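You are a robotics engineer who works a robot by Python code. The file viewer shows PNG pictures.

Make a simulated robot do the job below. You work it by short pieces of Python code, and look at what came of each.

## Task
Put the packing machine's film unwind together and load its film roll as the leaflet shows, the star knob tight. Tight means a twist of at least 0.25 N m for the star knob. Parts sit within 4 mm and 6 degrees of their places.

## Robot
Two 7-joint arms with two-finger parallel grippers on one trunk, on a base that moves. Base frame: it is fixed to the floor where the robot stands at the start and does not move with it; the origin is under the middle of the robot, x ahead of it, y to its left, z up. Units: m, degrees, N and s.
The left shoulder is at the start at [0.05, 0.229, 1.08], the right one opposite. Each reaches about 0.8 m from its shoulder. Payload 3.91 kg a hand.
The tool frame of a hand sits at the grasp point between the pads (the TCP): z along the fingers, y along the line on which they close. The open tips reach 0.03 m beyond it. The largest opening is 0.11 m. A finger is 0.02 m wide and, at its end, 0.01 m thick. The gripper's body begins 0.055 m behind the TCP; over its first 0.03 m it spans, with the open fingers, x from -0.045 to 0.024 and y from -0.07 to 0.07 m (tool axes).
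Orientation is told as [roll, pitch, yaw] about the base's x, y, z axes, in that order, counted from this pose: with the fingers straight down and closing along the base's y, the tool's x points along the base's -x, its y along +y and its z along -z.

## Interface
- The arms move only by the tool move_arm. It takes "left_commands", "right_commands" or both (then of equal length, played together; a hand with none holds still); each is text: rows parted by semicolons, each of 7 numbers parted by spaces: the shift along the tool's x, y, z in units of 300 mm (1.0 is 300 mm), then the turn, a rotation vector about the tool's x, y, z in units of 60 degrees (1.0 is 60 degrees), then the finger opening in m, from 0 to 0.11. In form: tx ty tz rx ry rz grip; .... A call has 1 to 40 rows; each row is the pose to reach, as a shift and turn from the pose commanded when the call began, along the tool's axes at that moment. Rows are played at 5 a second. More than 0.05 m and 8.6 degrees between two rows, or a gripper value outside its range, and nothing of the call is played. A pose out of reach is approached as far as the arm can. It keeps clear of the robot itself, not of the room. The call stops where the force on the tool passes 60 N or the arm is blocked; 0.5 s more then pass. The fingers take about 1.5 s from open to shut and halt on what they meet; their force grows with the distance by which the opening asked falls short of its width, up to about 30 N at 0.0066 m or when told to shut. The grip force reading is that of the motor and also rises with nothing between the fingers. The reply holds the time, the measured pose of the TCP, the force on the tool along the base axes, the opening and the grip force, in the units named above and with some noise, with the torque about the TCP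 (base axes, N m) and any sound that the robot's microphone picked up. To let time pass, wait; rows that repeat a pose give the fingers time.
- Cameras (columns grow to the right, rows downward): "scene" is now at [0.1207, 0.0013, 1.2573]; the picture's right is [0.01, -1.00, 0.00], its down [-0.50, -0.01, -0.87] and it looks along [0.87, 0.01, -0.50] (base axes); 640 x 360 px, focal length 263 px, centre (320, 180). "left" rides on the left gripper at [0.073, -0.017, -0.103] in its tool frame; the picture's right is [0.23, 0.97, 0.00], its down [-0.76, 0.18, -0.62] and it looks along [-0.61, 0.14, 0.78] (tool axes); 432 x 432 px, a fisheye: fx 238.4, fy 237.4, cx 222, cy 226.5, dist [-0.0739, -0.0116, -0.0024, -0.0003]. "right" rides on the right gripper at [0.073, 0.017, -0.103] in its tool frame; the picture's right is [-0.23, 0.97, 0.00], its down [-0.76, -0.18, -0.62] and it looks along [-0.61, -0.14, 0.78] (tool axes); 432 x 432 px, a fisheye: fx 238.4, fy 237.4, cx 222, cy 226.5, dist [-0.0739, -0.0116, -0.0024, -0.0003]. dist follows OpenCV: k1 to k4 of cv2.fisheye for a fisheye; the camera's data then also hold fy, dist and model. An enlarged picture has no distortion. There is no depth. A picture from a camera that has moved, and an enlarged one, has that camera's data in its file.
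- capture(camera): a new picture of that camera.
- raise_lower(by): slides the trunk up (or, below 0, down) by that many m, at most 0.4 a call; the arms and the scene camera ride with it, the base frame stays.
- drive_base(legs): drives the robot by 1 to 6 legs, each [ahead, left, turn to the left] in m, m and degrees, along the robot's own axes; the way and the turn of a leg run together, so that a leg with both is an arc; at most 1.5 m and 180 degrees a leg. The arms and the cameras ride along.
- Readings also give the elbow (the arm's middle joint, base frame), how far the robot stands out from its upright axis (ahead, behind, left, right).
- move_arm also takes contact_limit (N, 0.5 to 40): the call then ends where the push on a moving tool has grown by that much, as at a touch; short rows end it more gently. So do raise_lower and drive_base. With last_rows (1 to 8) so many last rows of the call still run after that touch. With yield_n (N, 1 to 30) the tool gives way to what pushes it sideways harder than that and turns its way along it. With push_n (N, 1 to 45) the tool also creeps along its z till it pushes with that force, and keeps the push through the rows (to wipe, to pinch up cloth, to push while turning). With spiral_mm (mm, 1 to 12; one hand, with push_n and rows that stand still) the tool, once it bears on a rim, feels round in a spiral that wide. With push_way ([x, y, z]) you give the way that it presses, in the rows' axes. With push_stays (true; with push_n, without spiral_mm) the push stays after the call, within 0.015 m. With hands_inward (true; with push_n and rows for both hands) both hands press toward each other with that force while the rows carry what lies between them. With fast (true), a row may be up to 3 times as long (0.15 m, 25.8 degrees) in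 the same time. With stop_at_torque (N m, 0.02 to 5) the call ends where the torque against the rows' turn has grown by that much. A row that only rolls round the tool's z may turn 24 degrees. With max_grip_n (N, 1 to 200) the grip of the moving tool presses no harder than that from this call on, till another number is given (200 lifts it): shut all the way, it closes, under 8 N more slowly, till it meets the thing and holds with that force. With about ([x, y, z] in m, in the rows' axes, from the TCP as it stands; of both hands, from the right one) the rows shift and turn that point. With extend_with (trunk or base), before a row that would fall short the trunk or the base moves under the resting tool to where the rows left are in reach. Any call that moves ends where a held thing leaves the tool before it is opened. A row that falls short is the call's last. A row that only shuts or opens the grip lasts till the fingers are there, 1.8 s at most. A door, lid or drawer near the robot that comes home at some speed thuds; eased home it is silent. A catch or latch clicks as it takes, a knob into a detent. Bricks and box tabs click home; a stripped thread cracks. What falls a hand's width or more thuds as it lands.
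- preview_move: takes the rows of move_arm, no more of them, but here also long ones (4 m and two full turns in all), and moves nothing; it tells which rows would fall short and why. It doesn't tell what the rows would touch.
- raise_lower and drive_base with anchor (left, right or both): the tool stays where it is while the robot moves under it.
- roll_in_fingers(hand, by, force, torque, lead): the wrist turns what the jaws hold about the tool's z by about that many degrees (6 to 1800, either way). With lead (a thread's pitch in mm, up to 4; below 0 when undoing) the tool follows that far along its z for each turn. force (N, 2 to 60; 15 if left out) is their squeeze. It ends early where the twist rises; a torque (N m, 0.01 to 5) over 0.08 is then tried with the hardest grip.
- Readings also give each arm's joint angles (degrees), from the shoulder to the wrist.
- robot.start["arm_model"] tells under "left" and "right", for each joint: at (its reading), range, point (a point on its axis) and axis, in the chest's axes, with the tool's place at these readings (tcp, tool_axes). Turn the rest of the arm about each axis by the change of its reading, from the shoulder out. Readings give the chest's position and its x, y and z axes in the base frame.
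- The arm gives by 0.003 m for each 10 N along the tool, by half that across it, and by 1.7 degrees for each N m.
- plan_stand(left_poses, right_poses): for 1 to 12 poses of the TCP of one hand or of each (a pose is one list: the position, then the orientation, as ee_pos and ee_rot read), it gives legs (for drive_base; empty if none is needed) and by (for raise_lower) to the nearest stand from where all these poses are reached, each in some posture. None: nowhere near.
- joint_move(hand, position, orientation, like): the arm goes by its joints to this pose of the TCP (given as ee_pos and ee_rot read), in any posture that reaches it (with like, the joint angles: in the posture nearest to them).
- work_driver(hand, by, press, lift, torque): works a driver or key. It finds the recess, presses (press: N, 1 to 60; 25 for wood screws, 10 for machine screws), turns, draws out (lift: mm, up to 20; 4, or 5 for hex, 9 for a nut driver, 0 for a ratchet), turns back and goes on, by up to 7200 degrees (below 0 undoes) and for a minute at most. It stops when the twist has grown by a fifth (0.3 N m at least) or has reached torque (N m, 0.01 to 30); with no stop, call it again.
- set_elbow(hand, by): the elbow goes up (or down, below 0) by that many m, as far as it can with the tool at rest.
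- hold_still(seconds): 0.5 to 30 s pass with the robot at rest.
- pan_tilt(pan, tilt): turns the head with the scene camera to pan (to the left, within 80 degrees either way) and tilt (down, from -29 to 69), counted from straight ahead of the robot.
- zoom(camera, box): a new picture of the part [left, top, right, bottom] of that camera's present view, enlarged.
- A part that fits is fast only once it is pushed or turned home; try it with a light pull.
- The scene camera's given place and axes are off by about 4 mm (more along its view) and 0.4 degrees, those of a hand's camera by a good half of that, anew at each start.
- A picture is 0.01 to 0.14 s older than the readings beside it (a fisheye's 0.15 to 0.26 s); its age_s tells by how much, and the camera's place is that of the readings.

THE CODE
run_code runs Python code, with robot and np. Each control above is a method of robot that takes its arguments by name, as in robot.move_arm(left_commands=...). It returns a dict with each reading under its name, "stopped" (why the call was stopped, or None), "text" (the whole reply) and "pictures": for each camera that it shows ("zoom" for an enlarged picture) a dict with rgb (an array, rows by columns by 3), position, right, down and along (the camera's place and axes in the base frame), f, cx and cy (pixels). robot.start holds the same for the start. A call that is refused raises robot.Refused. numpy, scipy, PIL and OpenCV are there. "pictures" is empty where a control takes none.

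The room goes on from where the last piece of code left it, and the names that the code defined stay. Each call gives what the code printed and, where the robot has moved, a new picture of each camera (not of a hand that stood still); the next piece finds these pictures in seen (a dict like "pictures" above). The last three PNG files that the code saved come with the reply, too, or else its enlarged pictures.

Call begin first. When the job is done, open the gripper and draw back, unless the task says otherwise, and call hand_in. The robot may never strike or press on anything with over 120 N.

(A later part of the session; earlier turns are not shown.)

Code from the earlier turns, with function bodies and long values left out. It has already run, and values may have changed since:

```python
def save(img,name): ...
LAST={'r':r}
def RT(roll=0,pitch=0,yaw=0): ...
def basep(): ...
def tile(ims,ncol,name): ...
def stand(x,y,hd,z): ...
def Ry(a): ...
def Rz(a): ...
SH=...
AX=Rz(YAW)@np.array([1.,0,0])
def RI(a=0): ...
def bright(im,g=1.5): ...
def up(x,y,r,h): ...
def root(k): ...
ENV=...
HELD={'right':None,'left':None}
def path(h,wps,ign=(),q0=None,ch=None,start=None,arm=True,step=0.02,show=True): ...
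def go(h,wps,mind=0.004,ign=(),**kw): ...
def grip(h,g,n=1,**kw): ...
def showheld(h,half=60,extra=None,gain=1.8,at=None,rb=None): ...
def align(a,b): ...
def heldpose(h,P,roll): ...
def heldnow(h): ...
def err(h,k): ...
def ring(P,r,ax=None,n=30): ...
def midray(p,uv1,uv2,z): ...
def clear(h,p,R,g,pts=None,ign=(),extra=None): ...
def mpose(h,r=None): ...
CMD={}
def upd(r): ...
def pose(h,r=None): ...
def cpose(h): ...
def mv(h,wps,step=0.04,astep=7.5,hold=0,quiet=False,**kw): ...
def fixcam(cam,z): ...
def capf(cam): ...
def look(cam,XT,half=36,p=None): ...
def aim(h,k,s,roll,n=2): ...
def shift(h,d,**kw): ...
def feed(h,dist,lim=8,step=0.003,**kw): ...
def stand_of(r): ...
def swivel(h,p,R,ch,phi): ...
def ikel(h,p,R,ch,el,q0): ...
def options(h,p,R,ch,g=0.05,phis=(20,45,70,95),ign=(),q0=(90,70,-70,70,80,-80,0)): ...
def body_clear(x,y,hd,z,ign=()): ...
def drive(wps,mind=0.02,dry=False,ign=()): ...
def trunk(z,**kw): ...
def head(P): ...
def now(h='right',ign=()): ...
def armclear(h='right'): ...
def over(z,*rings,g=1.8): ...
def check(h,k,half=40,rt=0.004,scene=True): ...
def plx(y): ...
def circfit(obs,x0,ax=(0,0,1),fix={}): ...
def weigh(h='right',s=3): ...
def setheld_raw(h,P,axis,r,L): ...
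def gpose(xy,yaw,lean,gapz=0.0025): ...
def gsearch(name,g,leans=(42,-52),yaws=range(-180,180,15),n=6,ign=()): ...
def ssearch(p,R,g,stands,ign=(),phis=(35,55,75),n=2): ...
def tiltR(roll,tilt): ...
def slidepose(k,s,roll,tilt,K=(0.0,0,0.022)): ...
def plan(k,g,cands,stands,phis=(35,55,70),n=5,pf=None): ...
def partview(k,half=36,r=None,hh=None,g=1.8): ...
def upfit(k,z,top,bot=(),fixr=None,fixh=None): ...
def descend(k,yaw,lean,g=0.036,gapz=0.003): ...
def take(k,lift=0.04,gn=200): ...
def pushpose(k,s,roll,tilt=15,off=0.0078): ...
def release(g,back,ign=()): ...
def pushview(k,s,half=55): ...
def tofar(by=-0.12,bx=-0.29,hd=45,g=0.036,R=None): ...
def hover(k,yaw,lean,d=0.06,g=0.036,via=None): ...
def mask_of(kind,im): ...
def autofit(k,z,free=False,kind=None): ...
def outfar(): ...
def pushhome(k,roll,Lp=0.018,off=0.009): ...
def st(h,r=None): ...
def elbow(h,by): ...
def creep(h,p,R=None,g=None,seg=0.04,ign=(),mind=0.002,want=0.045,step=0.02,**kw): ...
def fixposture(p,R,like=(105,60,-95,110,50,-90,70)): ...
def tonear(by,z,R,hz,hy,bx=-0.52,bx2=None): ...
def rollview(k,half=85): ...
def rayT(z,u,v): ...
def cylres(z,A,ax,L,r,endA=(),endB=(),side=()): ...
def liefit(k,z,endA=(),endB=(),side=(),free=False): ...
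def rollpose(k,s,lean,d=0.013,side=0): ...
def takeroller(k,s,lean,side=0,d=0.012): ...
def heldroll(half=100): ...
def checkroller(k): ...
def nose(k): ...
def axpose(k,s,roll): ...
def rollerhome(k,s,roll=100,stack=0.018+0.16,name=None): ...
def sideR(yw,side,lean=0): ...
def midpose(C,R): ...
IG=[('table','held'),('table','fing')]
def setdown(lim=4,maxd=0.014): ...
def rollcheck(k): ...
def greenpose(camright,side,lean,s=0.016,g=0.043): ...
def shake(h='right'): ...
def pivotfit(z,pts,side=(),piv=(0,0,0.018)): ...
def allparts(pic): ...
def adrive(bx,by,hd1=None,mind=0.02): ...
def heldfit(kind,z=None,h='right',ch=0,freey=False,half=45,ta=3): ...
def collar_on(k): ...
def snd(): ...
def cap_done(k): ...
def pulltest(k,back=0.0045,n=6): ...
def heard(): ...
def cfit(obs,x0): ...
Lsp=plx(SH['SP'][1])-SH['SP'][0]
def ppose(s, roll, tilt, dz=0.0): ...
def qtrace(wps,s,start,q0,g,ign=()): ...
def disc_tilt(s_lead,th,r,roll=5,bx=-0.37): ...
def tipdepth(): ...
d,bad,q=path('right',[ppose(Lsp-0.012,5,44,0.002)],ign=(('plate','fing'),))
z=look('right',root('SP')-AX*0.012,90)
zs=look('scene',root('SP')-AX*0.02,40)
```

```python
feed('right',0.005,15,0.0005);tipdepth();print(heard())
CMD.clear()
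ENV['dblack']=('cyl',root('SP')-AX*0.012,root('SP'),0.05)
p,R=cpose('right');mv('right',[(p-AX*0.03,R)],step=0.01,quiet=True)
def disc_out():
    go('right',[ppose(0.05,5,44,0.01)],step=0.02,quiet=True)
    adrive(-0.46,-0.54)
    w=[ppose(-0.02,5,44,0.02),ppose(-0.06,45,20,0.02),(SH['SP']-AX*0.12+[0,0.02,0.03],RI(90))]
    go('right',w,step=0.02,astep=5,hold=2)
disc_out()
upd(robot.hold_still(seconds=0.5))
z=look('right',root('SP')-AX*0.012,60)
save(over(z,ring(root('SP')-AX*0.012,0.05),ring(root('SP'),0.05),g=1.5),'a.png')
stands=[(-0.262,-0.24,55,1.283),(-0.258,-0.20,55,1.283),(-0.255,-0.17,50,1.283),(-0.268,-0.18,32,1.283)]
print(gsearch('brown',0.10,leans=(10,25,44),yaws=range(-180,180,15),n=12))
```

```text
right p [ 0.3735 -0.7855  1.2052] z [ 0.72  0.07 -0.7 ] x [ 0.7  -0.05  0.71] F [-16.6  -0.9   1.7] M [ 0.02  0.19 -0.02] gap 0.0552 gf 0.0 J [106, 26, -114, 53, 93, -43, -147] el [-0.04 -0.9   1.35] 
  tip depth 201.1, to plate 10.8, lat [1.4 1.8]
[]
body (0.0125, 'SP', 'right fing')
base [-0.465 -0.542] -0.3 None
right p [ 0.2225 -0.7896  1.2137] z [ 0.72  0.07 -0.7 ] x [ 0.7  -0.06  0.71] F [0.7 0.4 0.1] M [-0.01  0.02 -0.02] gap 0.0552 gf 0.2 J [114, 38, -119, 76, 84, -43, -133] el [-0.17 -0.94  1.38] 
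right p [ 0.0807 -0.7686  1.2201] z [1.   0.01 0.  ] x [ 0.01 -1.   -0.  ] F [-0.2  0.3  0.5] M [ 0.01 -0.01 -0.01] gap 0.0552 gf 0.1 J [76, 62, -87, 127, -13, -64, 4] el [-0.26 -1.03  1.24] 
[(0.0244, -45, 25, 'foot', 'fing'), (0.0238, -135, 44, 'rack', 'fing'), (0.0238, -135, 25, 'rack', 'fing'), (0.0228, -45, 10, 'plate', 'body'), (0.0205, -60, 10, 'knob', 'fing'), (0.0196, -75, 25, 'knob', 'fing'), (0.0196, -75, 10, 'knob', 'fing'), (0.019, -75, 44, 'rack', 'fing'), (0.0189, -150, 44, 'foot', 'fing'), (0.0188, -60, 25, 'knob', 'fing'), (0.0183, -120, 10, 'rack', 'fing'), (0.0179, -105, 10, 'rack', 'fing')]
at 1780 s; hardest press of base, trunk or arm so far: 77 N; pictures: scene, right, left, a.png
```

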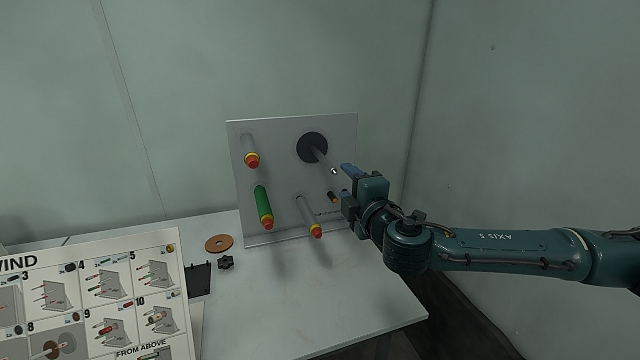

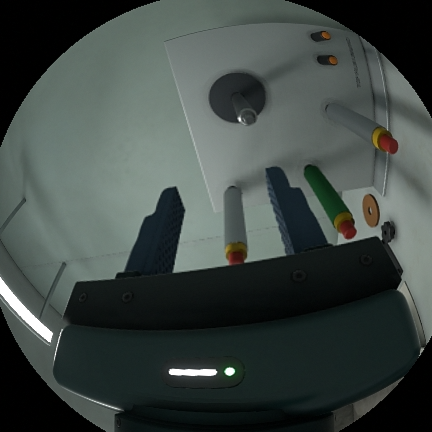

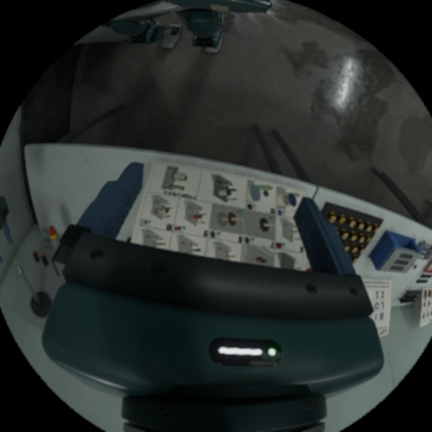

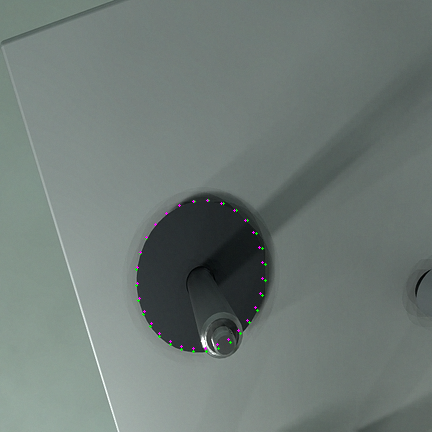

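```python
stands=[(x,y,h,1.283) for x in (-0.262,-0.30,-0.34) for y in (-0.12,-0.18,-0.24) for h in (35,50)]
out=[]
for yaw,lean in ((-45,20),(-60,15),(-70,20)):
    p,R=gpose(ENV['brown'][1],yaw,lean)
    for s in stands:
        o=[options('right',pp,R,stand(*s),0.10,phis=(45,),ign=('brown',),q0=(95,75,-125,65,85,-60,90)) for pp in (p,p+[0,0.02,0.05])]
        if all(o): out.append((min(a[0][3][0] for a in o),yaw,lean,s,[a[0][1].tolist() for a in o],[a[0][3][1] for a in o]))
out.sort(key=lambda a:-a[0])
for o in out[:12]: print(o)
```

```text
(0.0691, -70, 20, (-0.262, -0.12, 50, 1.283), [[47, 98, -96, 74, 86, -48, 105], [26, 104, -72, 82, 89, -52, 107]], ['leaflet', 'leaflet'])
(0.067, -60, 15, (-0.262, -0.12, 50, 1.283), [[54, 99, -103, 73, 94, -44, 88], [32, 105, -79, 81, 96, -48, 91]], ['leaflet', 'leaflet'])
(0.0595, -70, 20, (-0.262, -0.12, 35, 1.283), [[99, 72, -145, 68, 89, -52, 106], [111, 76, -145, 75, 83, -62, 108]], ['leaflet', 'kS1'])
(0.0584, -45, 20, (-0.262, -0.12, 50, 1.283), [[58, 102, -107, 80, 81, -38, 85], [38, 108, -85, 87, 84, -42, 87]], ['leaflet', 'leaflet'])
(0.0576, -60, 15, (-0.3, -0.18, 50, 1.283), [[-16, 93, -29, 68, 94, -49, 92], [-10, 101, -36, 75, 99, -50, 94]], ['leaflet', 'rS1'])
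(0.0568, -60, 15, (-0.262, -0.12, 35, 1.283), [[100, 75, -145, 68, 94, -49, 90], [113, 79, -145, 75, 87, -60, 93]], ['leaflet', 'kS1'])
(0.0566, -45, 20, (-0.3, -0.18, 50, 1.283), [[3, 95, -52, 75, 85, -41, 88], [2, 102, -49, 82, 88, -45, 90]], ['leaflet', 'rS1'])
(0.0552, -70, 20, (-0.262, -0.18, 50, 1.283), [[1, 96, -50, 80, 84, -50, 116], [1, 104, -47, 86, 88, -54, 117]], ['cS1', 'cS1'])
(0.0521, -60, 15, (-0.3, -0.18, 35, 1.283), [[93, 63, -141, 58, 102, -50, 90], [105, 65, -145, 65, 98, -57, 94]], ['leaflet', 'kS1'])
(0.0521, -70, 20, (-0.3, -0.18, 50, 1.283), [[103, 88, -145, 68, 85, -56, 107], [-21, 101, -24, 75, 93, -55, 109]], ['leaflet', 'kS1'])
(0.052, -70, 20, (-0.3, -0.12, 50, 1.283), [[3, 92, -51, 62, 94, -49, 97], [5, 99, -51, 70, 95, -53, 100]], ['leaflet', 'leaflet'])
(0.0509, -60, 15, (-0.34, -0.24, 50, 1.283), [[95, 77, -143, 57, 103, -51, 91], [110, 81, -145, 64, 93, -61, 95]], ['leaflet', 'kS1'])
at 1780 s; hardest press of base, trunk or arm so far: 77 N; pictures: none, as the robot has not moved
```

```python
p,R=gpose(ENV['brown'][1],-65,18)
print(options('right',p,R,stand(-0.28,-0.14,36,1.283),0.10,phis=(45,60),ign=('brown',),q0=(95,75,-125,65,85,-60,90)))
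tofar(by=-0.14,bx=-0.28,hd=36,g=0.10)
creep('right',[0.40,-0.20,1.17],Rz(-20)@Ry(-30)@RT(),0.10,seg=0.06,want=0.06)
creep('right',[0.42,-0.32,1.04],Rz(-50)@Ry(-20)@RT(),0.10,seg=0.05,want=0.05)
```

```text
[(45, array([  98,   70, -145,   65,   94,  -50,   99]), 2, (0.056, 'leaflet', 'fore'), array([ 0.16, -0.46,  1.28])), (60, array([  78,   75, -114,   65,   83,  -58,   99]), 33, (0.0381, 'leaflet', 'fore'), array([ 0.14, -0.48,  1.26]))]
drive clearance (0.054, 'bin', 'legs')
base [-0.495 -0.536] 0.0 None
chest z 1.2818 None
drive clearance (0.0833, 'leaflet', 'right fing')
base [-0.502 -0.14 ] 35.2 None
drive clearance (0.0679, 'leaflet', 'right upper')
base [-0.28  -0.146] 36.3 None
right p [ 0.3355 -0.1038  1.2592] z [ 0.71  0.02 -0.71] x [-0.71 -0.02 -0.71] F [-0.2 -0.4  0. ] M [-0.03 -0.01 -0.02] gap 0.1 gf 0.0 J [86, 56, -64, 112, 49, -106, 75] el [ 0.19 -0.38  1.28] 
clear now [(0.0691, 'leaflet', 'upper'), (0.09, 'leaflet', 'fore'), (0.0997, 'lg2', 'upper')]
right p [ 0.4024 -0.2007  1.1721] z [ 0.47 -0.17 -0.87] x [-0.81  0.29 -0.5 ] F [0.3 0.2 0.4] M [ 0.02 -0.01  0.03] gap 0.1 gf 0.0 J [76, 64, -62, 97, 55, -102, 79] el [ 0.18 -0.43  1.26] 
  arm (0.0472, 'leaflet', 'upper') chest 1.2845
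  elbow up (0.0418, 'leaflet', 'upper') -> (0.0588, 'leaflet', 'upper')
  elbow up (0.0483, 'leaflet', 'upper') -> (0.0656, 'kS1', 'upper')
right p [ 0.42   -0.3205  1.0399] z [ 0.22 -0.26 -0.94] x [-0.6   0.72 -0.34] F [-0.2 -0.9 -0.8] M [ 0.02  0.02 -0.02] gap 0.1 gf 0.0 J [83, 73, -93, 83, 69, -83, 99] el [ 0.16 -0.47  1.27] 
  arm (0.0607, 'kS1', 'upper') chest 1.2837
at 1805 s; hardest press of base, trunk or arm so far: 77 N; pictures: scene, right, left
```

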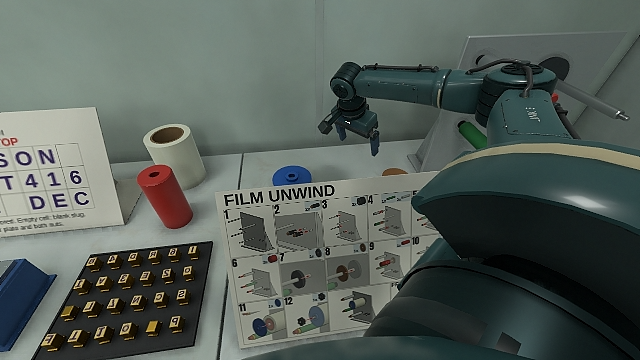

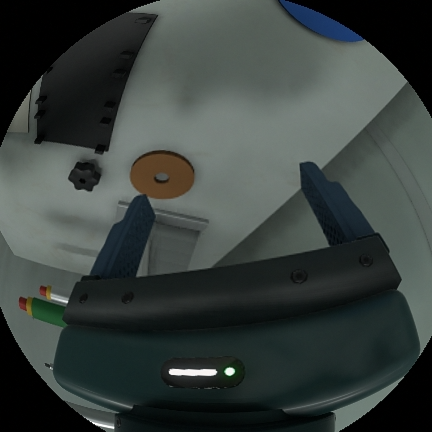

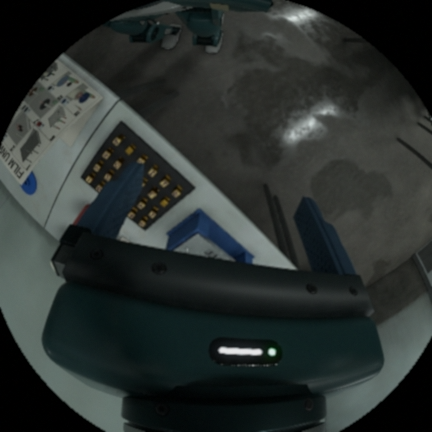

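```python
upd(robot.hold_still(seconds=0.5))
ZKN2=look('right',[0.302,-0.487,0.9],28);save(bright(ZKN2['rgb'],2.0),'b.png')
elbow('right',0.025)
pg,Rg=gpose(ENV['brown'][1],-62,15)
creep('right',pg+[0,0.03,0.05],Rg,0.104,seg=0.04,want=0.045)
upd(robot.hold_still(seconds=0.5))
z,im=partview('brown',70);autofit('brown',z,free=True,kind='brown');save(im,'a.png');now()
```

```text
right p [ 0.42   -0.3205  1.0399] z [ 0.23 -0.26 -0.94] x [-0.6   0.72 -0.35] F [ 0.4 -0.   0.4] M [ 0.01  0.01 -0.01] gap 0.1 gf 0.0 J [98, 72, -113, 83, 74, -78, 101] el [ 0.16 -0.46  1.29] 
right p [ 0.4115 -0.428   0.964 ] z [ 0.12 -0.23 -0.97] x [-0.46  0.85 -0.26] F [-0.3 -0.4  0.5] M [ 0.02 -0.04 -0.01] gap 0.1039 gf 0.1 J [87, 79, -114, 73, 82, -66, 97] el [ 0.14 -0.49  1.27] 
  arm (0.0495, 'kS1', 'upper') chest 1.2855
brown [ 0.4145 -0.4639  0.0452  0.0084] rms px 0.2
clear now [(0.044, 'rack', 'fing'), (0.0442, 'knob', 'fing'), (0.0446, 'brown', 'fing')]
at 1811 s; hardest press of base, trunk or arm so far: 77 N; pictures: scene, right, b.png, a.png
```

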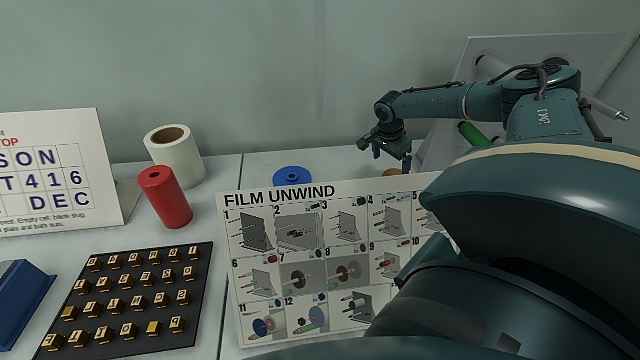

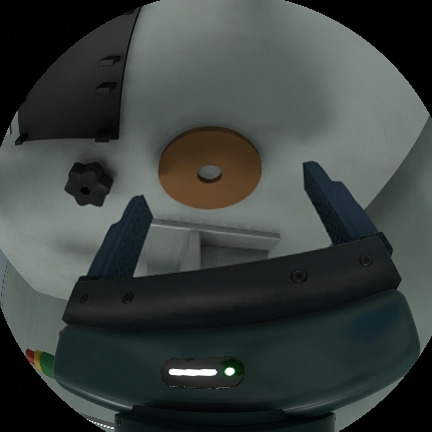

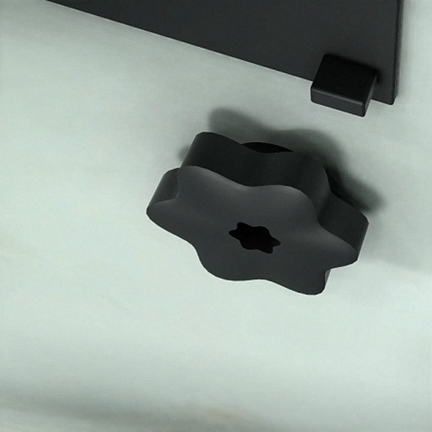

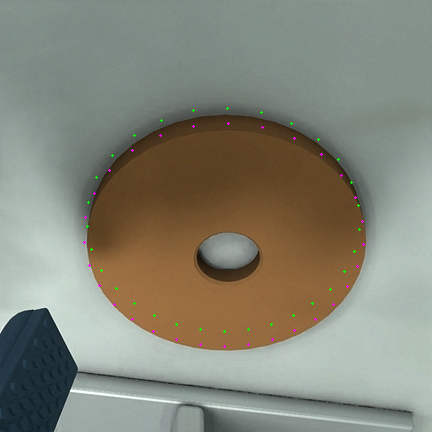

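```python
ZKN3=look('right',[0.302,-0.487,0.9],32);save(bright(ZKN3['rgb'],2.0),'b.png')
e=ENV['brown'];ENV['brown']=up(e[1][0],e[1][1],0.045,0.008)
for lean in (5,8,12):
    pg,Rg=gpose(ENV['brown'][1],-65,lean,0.002);print(lean,clear('right',pg,Rg,0.104,None,('brown',('table','fing')))[:3],options('right',pg,Rg,stand(-0.28,-0.146,36.3,1.283),0.10,phis=(50,),ign=('brown',),q0=(95,75,-125,65,85,-60,90)))
z=descend('brown',-65,8,0.104,gapz=0.003)
p,R=cpose('right');mv('right',[(p-[0,0,0.006],R)],step=0.0005,contact_limit=3)
p,R=mpose('right');print('tip z',(p+R@[0.01,0,0.03])[2])
z,im=partview('brown',100);save(im,'a.png')
```

```text
5 [(0.0185, 'knob', 'fing'), (0.0298, 'plate', 'body'), (0.0375, 'plate', 'wrist')] [(50, array([  87,   72, -131,   54,  112,  -54,   78]), 16, (0.0455, 'plate', 'fore'), array([ 0.15, -0.47,  1.26]))]
8 [(0.0183, 'knob', 'fing'), (0.0339, 'plate', 'body'), (0.0383, 'foot', 'fing')] [(50, array([  89,   73, -133,   57,  107,  -53,   83]), 14, (0.0538, 'leaflet', 'fore'), array([ 0.15, -0.47,  1.27]))]
12 [(0.018, 'knob', 'fing'), (0.0376, 'foot', 'fing'), (0.0394, 'plate', 'body')] [(50, array([  92,   73, -135,   60,  101,  -52,   89]), 12, (0.0545, 'leaflet', 'fore'), array([ 0.15, -0.47,  1.27]))]
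right p [ 0.4116 -0.4578  0.9437] z [ 0.06 -0.13 -0.99] x [-0.42  0.9  -0.14] F [ 0.1 -0.9  0.6] M [ 0.01 -0.02  0.02] gap 0.1039 gf 0.1 J [82, 79, -113, 63, 94, -61, 87] el [ 0.14 -0.49  1.27] 
  arm (0.048, 'kS1', 'upper') chest 1.2855
right p [ 0.4133 -0.4618  0.9141] z [ 0.06 -0.13 -0.99] x [-0.42  0.9  -0.14] F [ 0.1 -0.2  0.3] M [ 0.    0.04 -0.01] gap 0.1039 gf 0.1 J [77, 76, -114, 58, 98, -57, 85] el [ 0.15 -0.49  1.26] 
  arm (0.0457, 'leaflet', 'fore') chest 1.2855
right p [ 0.4126 -0.4609  0.9121] z [ 0.06 -0.13 -0.99] x [-0.42  0.9  -0.14] F [ 0.4 -0.2  0.1] M [-0.03 -0.02  0.  ] gap 0.1039 gf 0.0 J [76, 75, -114, 58, 99, -56, 85] el [ 0.15 -0.48  1.26] stopped in row 11 (right hand): the force on the tool changed by as much as was asked; the commanded pose now 
tip z 0.8809902779491273
at 1817 s; hardest press of base, trunk or arm so far: 77 N; pictures: scene, right, b.png, a.png
```

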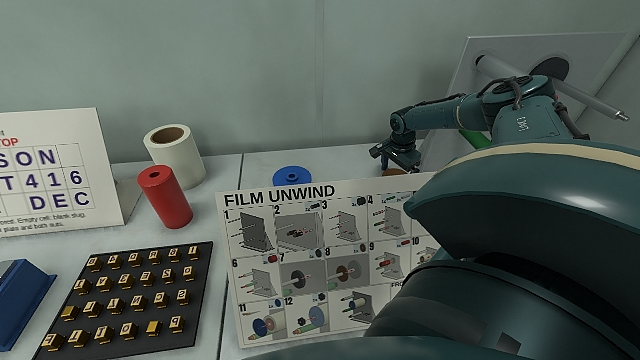

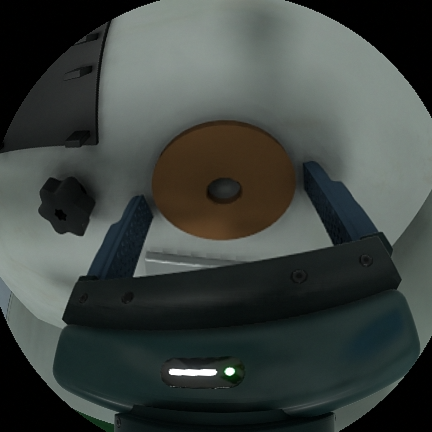

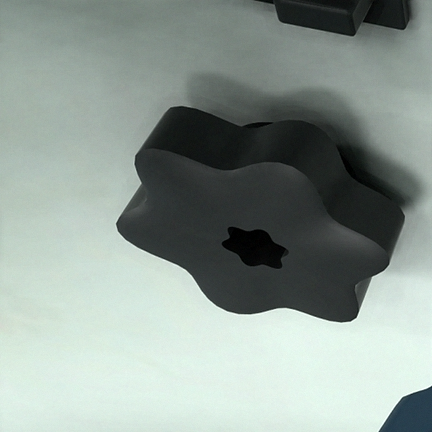

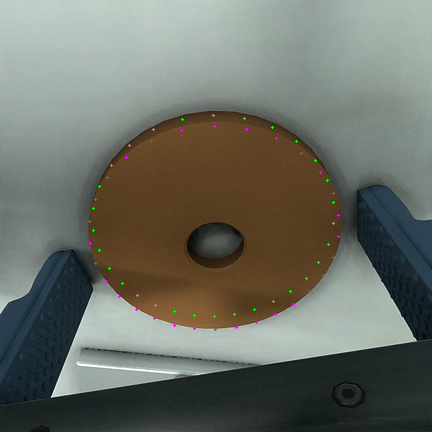

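```python
ZKN4=look('right',[0.302,-0.487,0.9],36);save(bright(ZKN4['rgb'],2.0),'b.png')
shift('right',[0,0,0.0005],quiet=True)
upd(robot.hold_still(seconds=0.5))
z,im=partview('brown',100);autofit('brown',z,kind='brown')
z=take('brown',lift=0.03)
p,R=cpose('right')
go('right',[(p+[0.01,0.02,0.015],R),(p+[0.0,0.005,-0.01],R),(p+[0.01,0.02,0.015],R),(p+[0.0,0.005,-0.01],R),(p,R)],step=0.025,hold=2,ign=IG)
upd(robot.hold_still(seconds=1))
z,im=showheld('right',100);save(im,'a.png');heldfit('brown',z,ta=2)
```

```text
brown [ 0.4136 -0.4624  0.045   0.008 ] rms px 0.5
right p [ 0.4126 -0.4621  0.9126] z [ 0.06 -0.13 -0.99] x [-0.42  0.9  -0.14] F [ 0.5 -0.  -0.1] M [ 0.04 -0.03  0.01] gap 0.0892 gf 29.8 J [76, 76, -113, 58, 99, -56, 84] el [ 0.15 -0.48  1.26] 
raw in-hand [0.004  0.0008 0.0324] [ 0.1409 -0.0017  0.99  ]
right p [ 0.4129 -0.4622  0.943 ] z [ 0.06 -0.13 -0.99] x [-0.42  0.9  -0.14] F [-0.7 -0.5 -1. ] M [ 0.03 -0.01 -0.03] gap 0.0892 gf 29.8 J [81, 79, -111, 62, 94, -62, 86] el [ 0.14 -0.49  1.27] 
  arm (0.0475, 'kS1', 'upper') chest 1.2855
right p [ 0.413  -0.4622  0.9426] z [ 0.06 -0.13 -0.99] x [-0.42  0.9  -0.14] F [ 0.1 -0.3 -1.1] M [ 0.01  0.01 -0.01] gap 0.0892 gf 30.2 J [79, 79, -109, 62, 94, -62, 86] el [ 0.14 -0.5   1.26] 
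held fit [0.0043 0.0001 0.0317] was [0.004  0.     0.0324] angle 7.9 was 8.1 rms 0.47
at 1825 s; hardest press of base, trunk or arm so far: 77 N; pictures: scene, right, b.png, a.png
```

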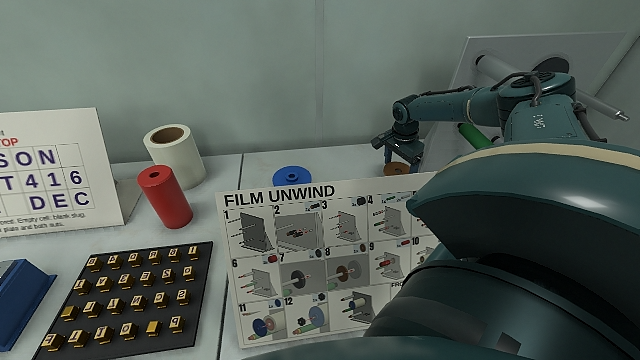

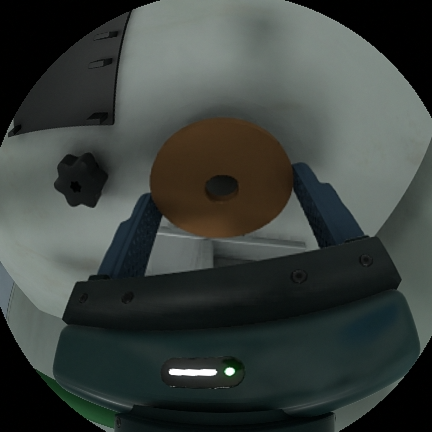

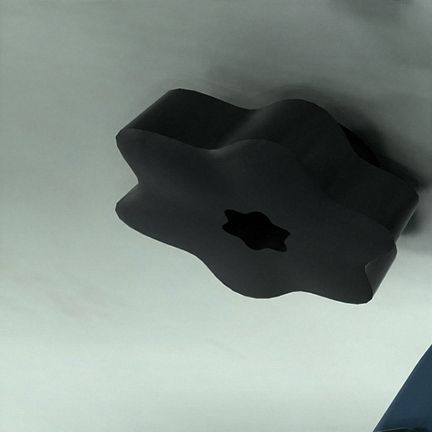

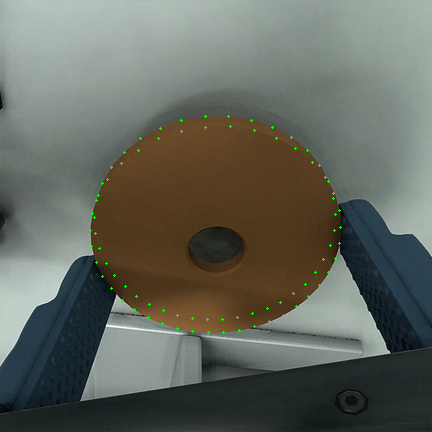

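```python
creep('right',[0.42,-0.40,0.98],Rz(-60)@Ry(-15)@RT(),seg=0.04,want=0.045,step=0.015)
creep('right',[0.42,-0.28,1.07],Rz(-40)@Ry(-22)@RT(),seg=0.05,want=0.045,step=0.015)
creep('right',[0.40,-0.16,1.18],Rz(-15)@Ry(-32)@RT(),seg=0.06,want=0.045)
creep('right',[0.35,-0.10,1.27],RT(0,-45,5),seg=0.06,want=0.045)
pa,Ra=heldpose('right',SH['SP']-AX*0.05,90)
tonear(-0.54,1.283,Ra,1.21,-0.79,bx=-0.50,bx2=-0.45)
head([0.3,-0.78,1.15])
go('right',[heldpose('right',SH['SP']-AX*0.03,90)],step=0.012,hold=2,quiet=True)
upd(robot.hold_still(seconds=0.5))
z,im=showheld('right',100);heldfit('brown',z,ta=2)
aim('right','SP',-0.008,90)
feed('right',0.018,6,0.002);err('right','SP')
upd(robot.hold_still(seconds=0.5))
z=check('right','SP',half=36,rt=0.005)
```

```text
right p [ 0.42   -0.4001  0.9799] z [ 0.13 -0.22 -0.97] x [-0.49  0.83 -0.26] F [-0.3  0.3 -0.9] M [ 0.   -0.01 -0.01] gap 0.0892 gf 30.0 J [89, 77, -112, 73, 81, -68, 97] el [ 0.14 -0.49  1.28] 
  arm (0.0523, 'kS1', 'upper') chest 1.2843
right p [ 0.4199 -0.2801  1.07  ] z [ 0.29 -0.24 -0.93] x [-0.71  0.6  -0.37] F [ 0.2  0.1 -1.1] M [-0.01 -0.02 -0.02] gap 0.0892 gf 30.0 J [97, 71, -106, 87, 71, -82, 95] el [ 0.17 -0.46  1.3 ] 
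  arm (0.0767, 'kS1', 'upper') chest 1.2843
right p [ 0.4001 -0.16    1.18  ] z [ 0.51 -0.14 -0.85] x [-0.82  0.22 -0.53] F [-0.   0.3 -0.9] M [-0.03 -0.01  0.  ] gap 0.0888 gf 29.2 J [108, 60, -105, 96, 67, -88, 86] el [ 0.19 -0.41  1.34] 
  arm (0.1149, 'leaflet', 'upper') chest 1.2863
right p [ 0.3499 -0.1003  1.2701] z [ 0.71  0.06 -0.71] x [-0.7  -0.06 -0.71] F [-1.1 -0.1 -1.3] M [ 0.01 -0.01  0.01] gap 0.0888 gf 29.1 J [117, 59, -101, 109, 63, -89, 79] el [ 0.18 -0.41  1.36] 
  arm (0.134, 'leaflet', 'upper') chest 1.2839
drive clearance (0.0695, 'leaflet', 'right held')
base [-0.494 -0.142] 0.6 None
drive clearance (0.056, 'bin', 'legs')
base [-0.502 -0.541] 0.5 None
chest z 1.2835 None
drive clearance (0.0436, 'SP', 'right held')
base [-0.445 -0.543] 0.5 None
right p [ 0.1307 -0.791   1.2103] z [0.99 0.15 0.  ] x [ 0.15 -0.99  0.  ] F [-0.1 -0.1 -0.9] M [-0.03  0.03  0.03] gap 0.0888 gf 28.6 J [96, 64, -112, 118, -20, -48, 21] el [-0.24 -1.05  1.29] 
held fit [0.0047 0.0002 0.0328] was [0.0043 0.0001 0.0317] angle 7.8 was 7.9 rms 0.45
  SP: depth -7.9 mm, to plate 219.8; lateral y,z [-0.6  0. ] angle y,z [-0.23 -0.  ]
right p [ 0.1778 -0.7878  1.1899] z [ 0.99  0.14 -0.  ] x [ 0.14 -0.99  0.  ] F [ 0.6  0.5 -0.6] M [ 0.04  0.   -0.03] gap 0.0888 gf 28.9 J [91, 57, -109, 106, -23, -45, 25] el [-0.21 -1.02  1.28] 
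  SP: depth 10.2 mm, to plate 201.8; lateral y,z [-0.7  0.1] angle y,z [-0.23 -0.  ]
at 1862 s; hardest press of base, trunk or arm so far: 77 N; pictures: scene, right, left, a.png
```

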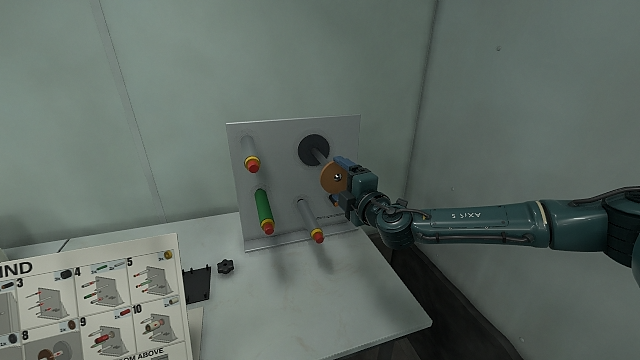

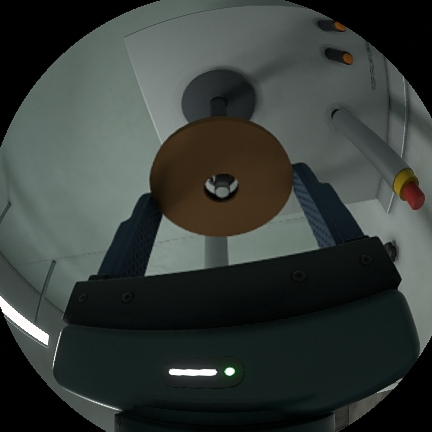

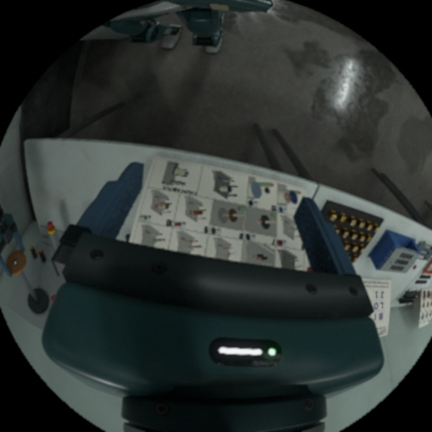

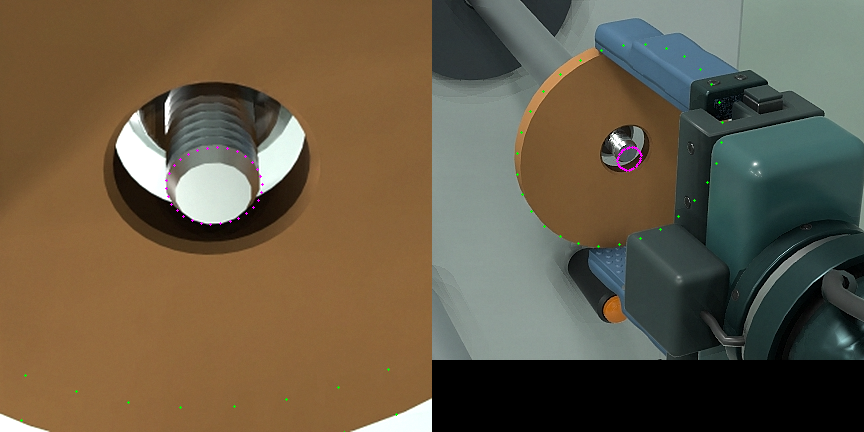

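```python
shift('right',[0,0.0009,0],quiet=True)
feed('right',0.024,8,0.0015);s,lat=err('right','SP')
assert not LAST['r']['stopped']
feed('right',0.060-s,10,0.003);s,lat=err('right','SP')
assert not LAST['r']['stopped']
disc_tilt(0.060,0.008,0.045)
```

```text
right p [ 0.2022 -0.7872  1.1902] z [0.99 0.14 0.  ] x [ 0.14 -0.99  0.  ] F [ 0.6  1.3 -0.2] M [ 0.04 -0.03  0.  ] gap 0.0888 gf 29.3 J [91, 54, -109, 100, -24, -43, 27] el [-0.19 -1.01  1.28] 
  SP: depth 34.5 mm, to plate 177.4; lateral y,z [-0.2  0.5] angle y,z [-0.23  0.21]
right p [ 0.2273 -0.787   1.1899] z [0.99 0.14 0.  ] x [ 0.14 -0.99  0.  ] F [-0.7  0.1 -0.8] M [ 0.   -0.03  0.02] gap 0.0888 gf 29.1 J [90, 51, -108, 94, -24, -39, 29] el [-0.18 -1.    1.28] 
  SP: depth 59.7 mm, to plate 152.3; lateral y,z [-0.3  0.2] angle y,z [-0.13  0.11]
right p [ 0.2273 -0.787   1.1899] z [0.99 0.14 0.  ] x [ 0.14 -0.99  0.  ] F [ 0.6  0.1 -0.1] M [ 0.01  0.03 -0.02] gap 0.1099 gf 0.1 J [90, 51, -108, 94, -24, -40, 29] el [-0.18 -1.    1.28] 
path 14 [(0.0157, ('SP', 'fing'), 10), (0.022, ('disc', 'fing'), 13), (0.0563, ('SP', 'body'), 11)] ikerr 0 margin 2 q [ 129.5   34.8 -142.9   88.9   85.2  -30.6 -118. ]
right p [ 0.202  -0.7887  1.2031] z [ 0.72  0.08 -0.69] x [ 0.7  -0.05  0.72] F [-1.3 -1.1  0.8] M [ 0.01  0.   -0.04] gap 0.0552 gf 0.0 J [126, 38, -136, 89, 82, -35, -120] el [-0.18 -0.95  1.42] 
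body (-0.004, 'disc', 'right fing')
base [-0.368 -0.548] 0.6 None
right p [ 0.2008 -0.7888  1.2027] z [ 0.72  0.07 -0.69] x [ 0.69 -0.06  0.72] F [0.3 0.8 0.3] M [-0.    0.03 -0.01] gap 0.0552 gf 0.1 J [134, 47, -137, 109, 69, -42, -106] el [-0.15 -1.    1.43]
at 1879 s; hardest press of base, trunk or arm so far: 77 N; pictures: scene, right, left, a.png
```

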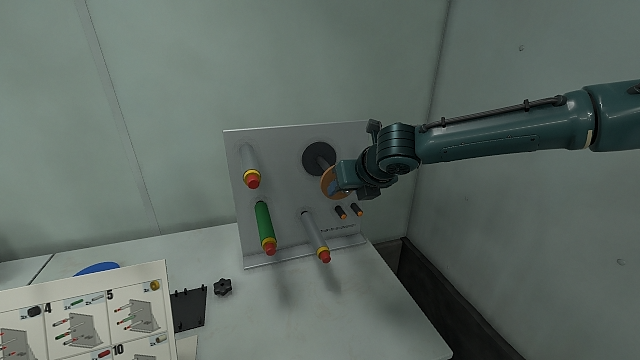

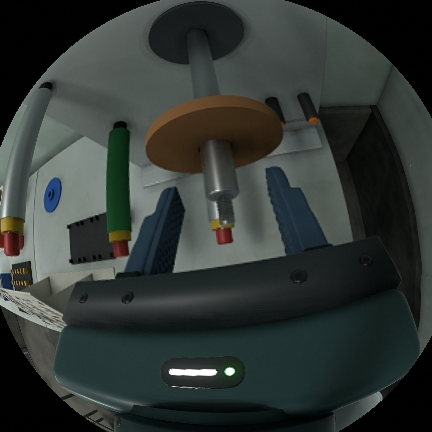

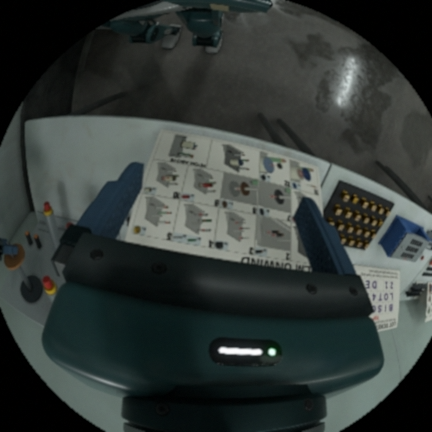

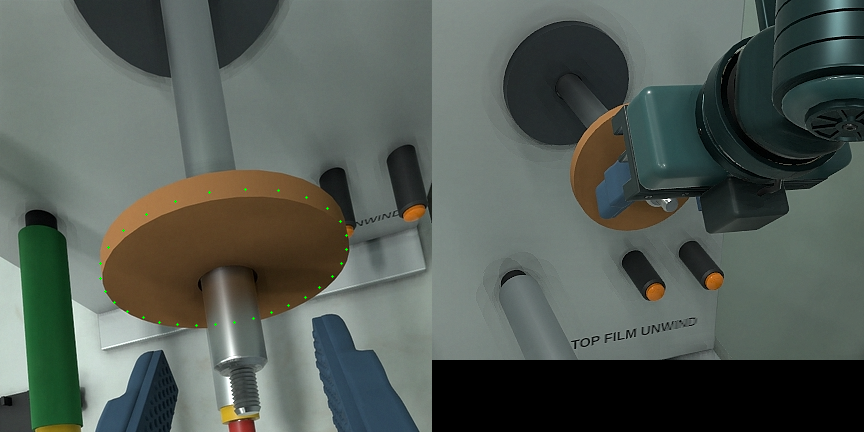

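```python
ENV.pop('disc')
mv('right',[ppose(0.042,5,44,0.002)],step=0.005,hold=2,quiet=True)
mv('right',[ppose(0.12,5,44,0.002)],step=0.004,contact_limit=10);tipdepth()
assert not LAST['r']['stopped']
mv('right',[ppose(Lsp-0.027,5,44,0.002)],step=0.004,contact_limit=10);tipdepth()
if not LAST['r']['stopped']:
    feed('right',0.016,12,0.001);tipdepth();print(heard())
    feed('right',0.004,12,0.0005);tipdepth();print(heard())
upd(robot.hold_still(seconds=0.5))
z=look('right',root('SP')-AX*0.02,90);zs=look('scene',root('SP')-AX*0.02,40)
tile([over(z,ring(root('SP')-AX*0.02,0.045),ring(root('SP'),0.05),g=1.8),bright(zs['rgb'],1.5)[:,104:536]],2,'a.png')
```

```text
right p [ 0.2926 -0.7882  1.2054] z [ 0.72  0.07 -0.69] x [ 0.69 -0.06  0.72] F [ 0.2  0.4 -0.3] M [ 0.02 -0.01  0.01] gap 0.0552 gf 0.0 J [116, 41, -120, 85, 77, -44, -124] el [-0.09 -0.97  1.38] 
  tip depth 120.3, to plate 91.6, lat [-0.6  2.2]
right p [ 0.3572 -0.7866  1.2053] z [ 0.72  0.07 -0.69] x [ 0.69 -0.06  0.72] F [-0.8  0.2  0.4] M [ 0.05 -0.02  0.02] gap 0.0552 gf 0.0 J [108, 31, -115, 62, 87, -42, -139] el [-0.06 -0.92  1.36] 
  tip depth 184.9, to plate 27.0, lat [0.4 2.1]
right p [ 0.365  -0.7874  1.2048] z [ 0.71  0.06 -0.7 ] x [ 0.71 -0.05  0.71] F [-3.6 -0.8  0.1] M [0.02 0.04 0.  ] gap 0.0551 gf 0.0 J [107, 29, -113, 58, 89, -44, -143] el [-0.05 -0.91  1.36] stopped in row 15 (right hand): the force on the tool changed by as much as was asked; the commanded pose now 
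  tip depth 192.4, to plate 19.5, lat [-0.6  1.1]
[]
right p [ 0.3649 -0.7874  1.2047] z [ 0.71  0.07 -0.7 ] x [ 0.7  -0.05  0.71] F [-5.8 -1.6  0.9] M [ 0.03  0.07 -0.01] gap 0.0551 gf 0.1 J [106, 29, -113, 58, 89, -44, -143] el [-0.05 -0.91  1.36] stopped in row 9 (right hand): the force on the tool changed by as much as was asked; the commanded pose now l
  tip depth 192.4, to plate 19.5, lat [-0.4  1.1]
[]
at 1895 s; hardest press of base, trunk or arm so far: 77 N; pictures: scene, right, a.png
```

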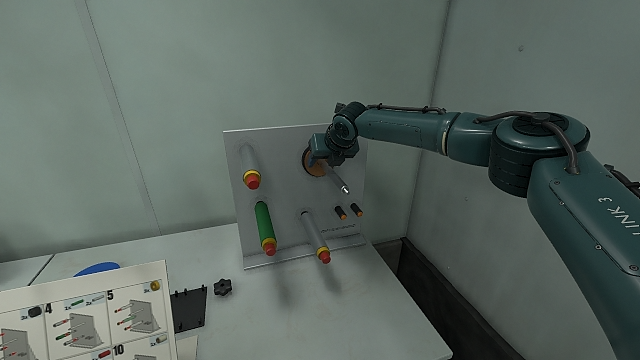

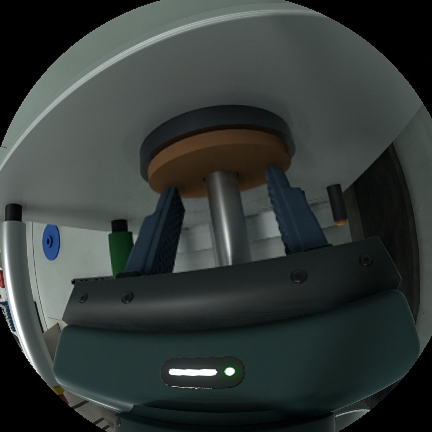

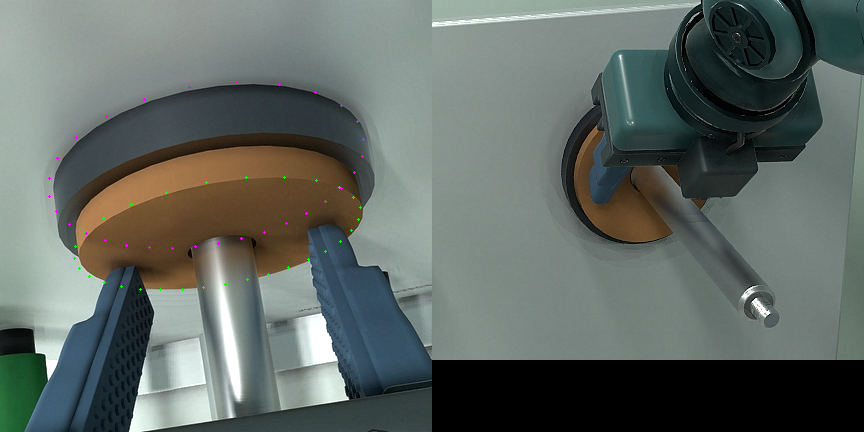

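```python
CMD.clear()
ENV['dbrown']=('cyl',root('SP')-AX*0.02,root('SP')-AX*0.012,0.045)
p,R=cpose('right');mv('right',[(p-AX*0.03,R)],step=0.01,quiet=True)
disc_out()
head([0.08,-0.3,0.98])
zs=capf('scene');save(bright(zs['rgb'],1.3),'a.png')
M=np.array(ENV['mandrel'][1])
for s in ((-0.31,0.10,44,1.283),(-0.29,-0.03,45,1.283),(-0.31,0.04,44,1.283)):
    for yaw in (90,110,130):
        p=np.array([M[0],M[1],1.036-0.013]);R=RT(0,0,yaw)
        o=options('right',p,R,stand(*s),0.105,phis=(55,),ign=('mandrel',),q0=(90,60,-115,80,95,-60,-20))
        print(s,yaw,[(a[1].tolist(),a[2],a[3]) for a in o],clear('right',p,R,0.105,None,('mandrel',))[0])
```

```text
body (0.0093, 'SP', 'right fing')
base [-0.466 -0.542] 0.7 None
right p [ 0.2209 -0.7879  1.2129] z [ 0.72  0.07 -0.69] x [ 0.69 -0.06  0.72] F [ 0.1  0.2 -0.8] M [-0.02  0.01  0.01] gap 0.0552 gf 0.0 J [113, 39, -117, 78, 80, -44, -130] el [-0.18 -0.95  1.37] 
right p [ 0.0798 -0.7691  1.2195] z [1.   0.01 0.  ] x [ 0.01 -1.   -0.01] F [ 0.  -0.3 -0.3] M [ 0.02 -0.01 -0.01] gap 0.0552 gf 0.0 J [75, 62, -86, 127, -13, -65, 4] el [-0.25 -1.03  1.24] 
(-0.31, 0.1, 44, 1.283) 90 [([111, 48, -139, 77, 113, -62, -29], 8, (0.1225, 'leaflet', 'upper'))] (0.039, 'roll', 'fing')
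(-0.31, 0.1, 44, 1.283) 110 [([111, 48, -139, 77, 113, -62, -49], 8, (0.1225, 'leaflet', 'upper'))] (0.0395, 'roll', 'fing')
(-0.31, 0.1, 44, 1.283) 130 [([111, 48, -139, 77, 113, -62, -69], 8, (0.1225, 'leaflet', 'upper'))] (0.0501, 'roll', 'fing')
(-0.29, -0.03, 45, 1.283) 90 [([101, 30, -130, 60, 118, -67, -25], 17, (0.1033, 'leaflet', 'upper'))] (0.039, 'roll', 'fing')
(-0.29, -0.03, 45, 1.283) 110 [([101, 30, -130, 60, 118, -67, -45], 17, (0.1033, 'leaflet', 'upper'))] (0.0395, 'roll', 'fing')
(-0.29, -0.03, 45, 1.283) 130 [([101, 30, -130, 60, 118, -67, -65], 17, (0.1033, 'leaflet', 'upper'))] (0.0501, 'roll', 'fing')
(-0.31, 0.04, 44, 1.283) 90 [([105, 39, -134, 67, 116, -65, -28], 13, (0.113, 'leaflet', 'upper'))] (0.039, 'roll', 'fing')
(-0.31, 0.04, 44, 1.283) 110 [([105, 39, -134, 67, 116, -65, -48], 13, (0.113, 'leaflet', 'upper'))] (0.0395, 'roll', 'fing')
(-0.31, 0.04, 44, 1.283) 130 [([105, 39, -134, 67, 116, -65, -68], 13, (0.113, 'leaflet', 'upper'))] (0.0501, 'roll', 'fing')
at 1908 s; hardest press of base, trunk or arm so far: 77 N; pictures: scene, right, left, a.png
```

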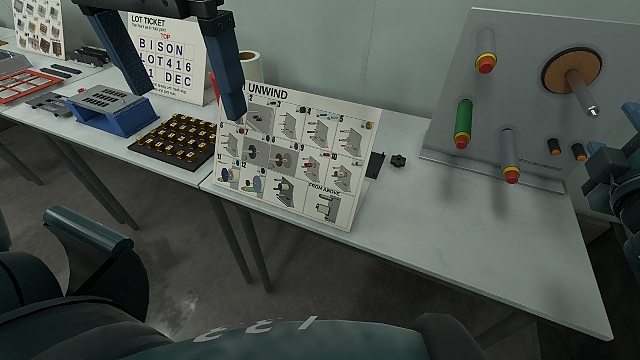

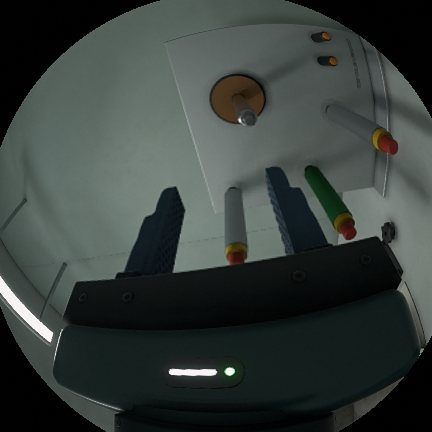

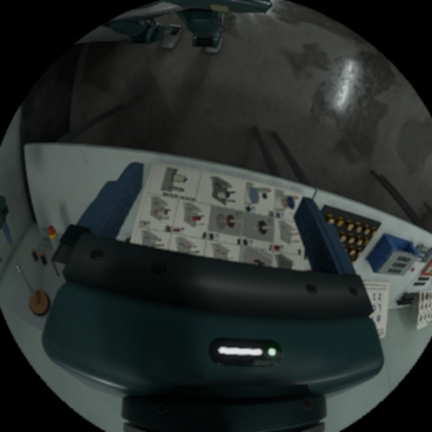

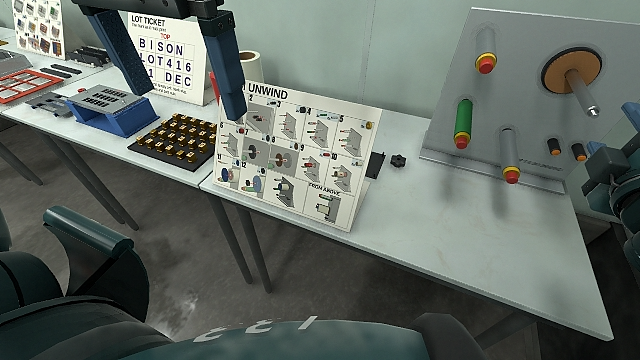

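```python
(x,y),h0=basep()
drive([(-0.50,y,h0)])
go('right',[([0.05,y-0.30,1.25],Ry(25)@RI(90),0.105)],quiet=True)
go('right',[([0.02,y-0.33,1.26],RT(0,-45,-35),0.105)],quiet=True)
drive([(-0.50,-0.25,0)])
head([0.08,-0.22,0.98])
zs=capf('scene')
def lp(u,v):  # leaflet point: u 0..1 left to right, v 0..1 top to bottom
    return np.array([0.15-0.14*v,-0.003-0.435*u,1.147-0.266*v])
ims=[bright(look('scene',lp(u,v),20)['rgb'],1.5) for u,v in ((0.7,0.5),(0.9,0.5),(0.11,0.82),(0.3,0.82),(0.55,0.82),(0.85,0.82))]
tile(ims,3,'a.png')
```

```text
drive clearance (0.054, 'bin', 'legs')
base [-0.496 -0.545] 0.5 None
drive clearance (0.081, 'bin', 'legs')
base [-0.497 -0.246] 0.5 None
at 1920 s; hardest press of base, trunk or arm so far: 77 N; pictures: scene, right, left, a.png
```

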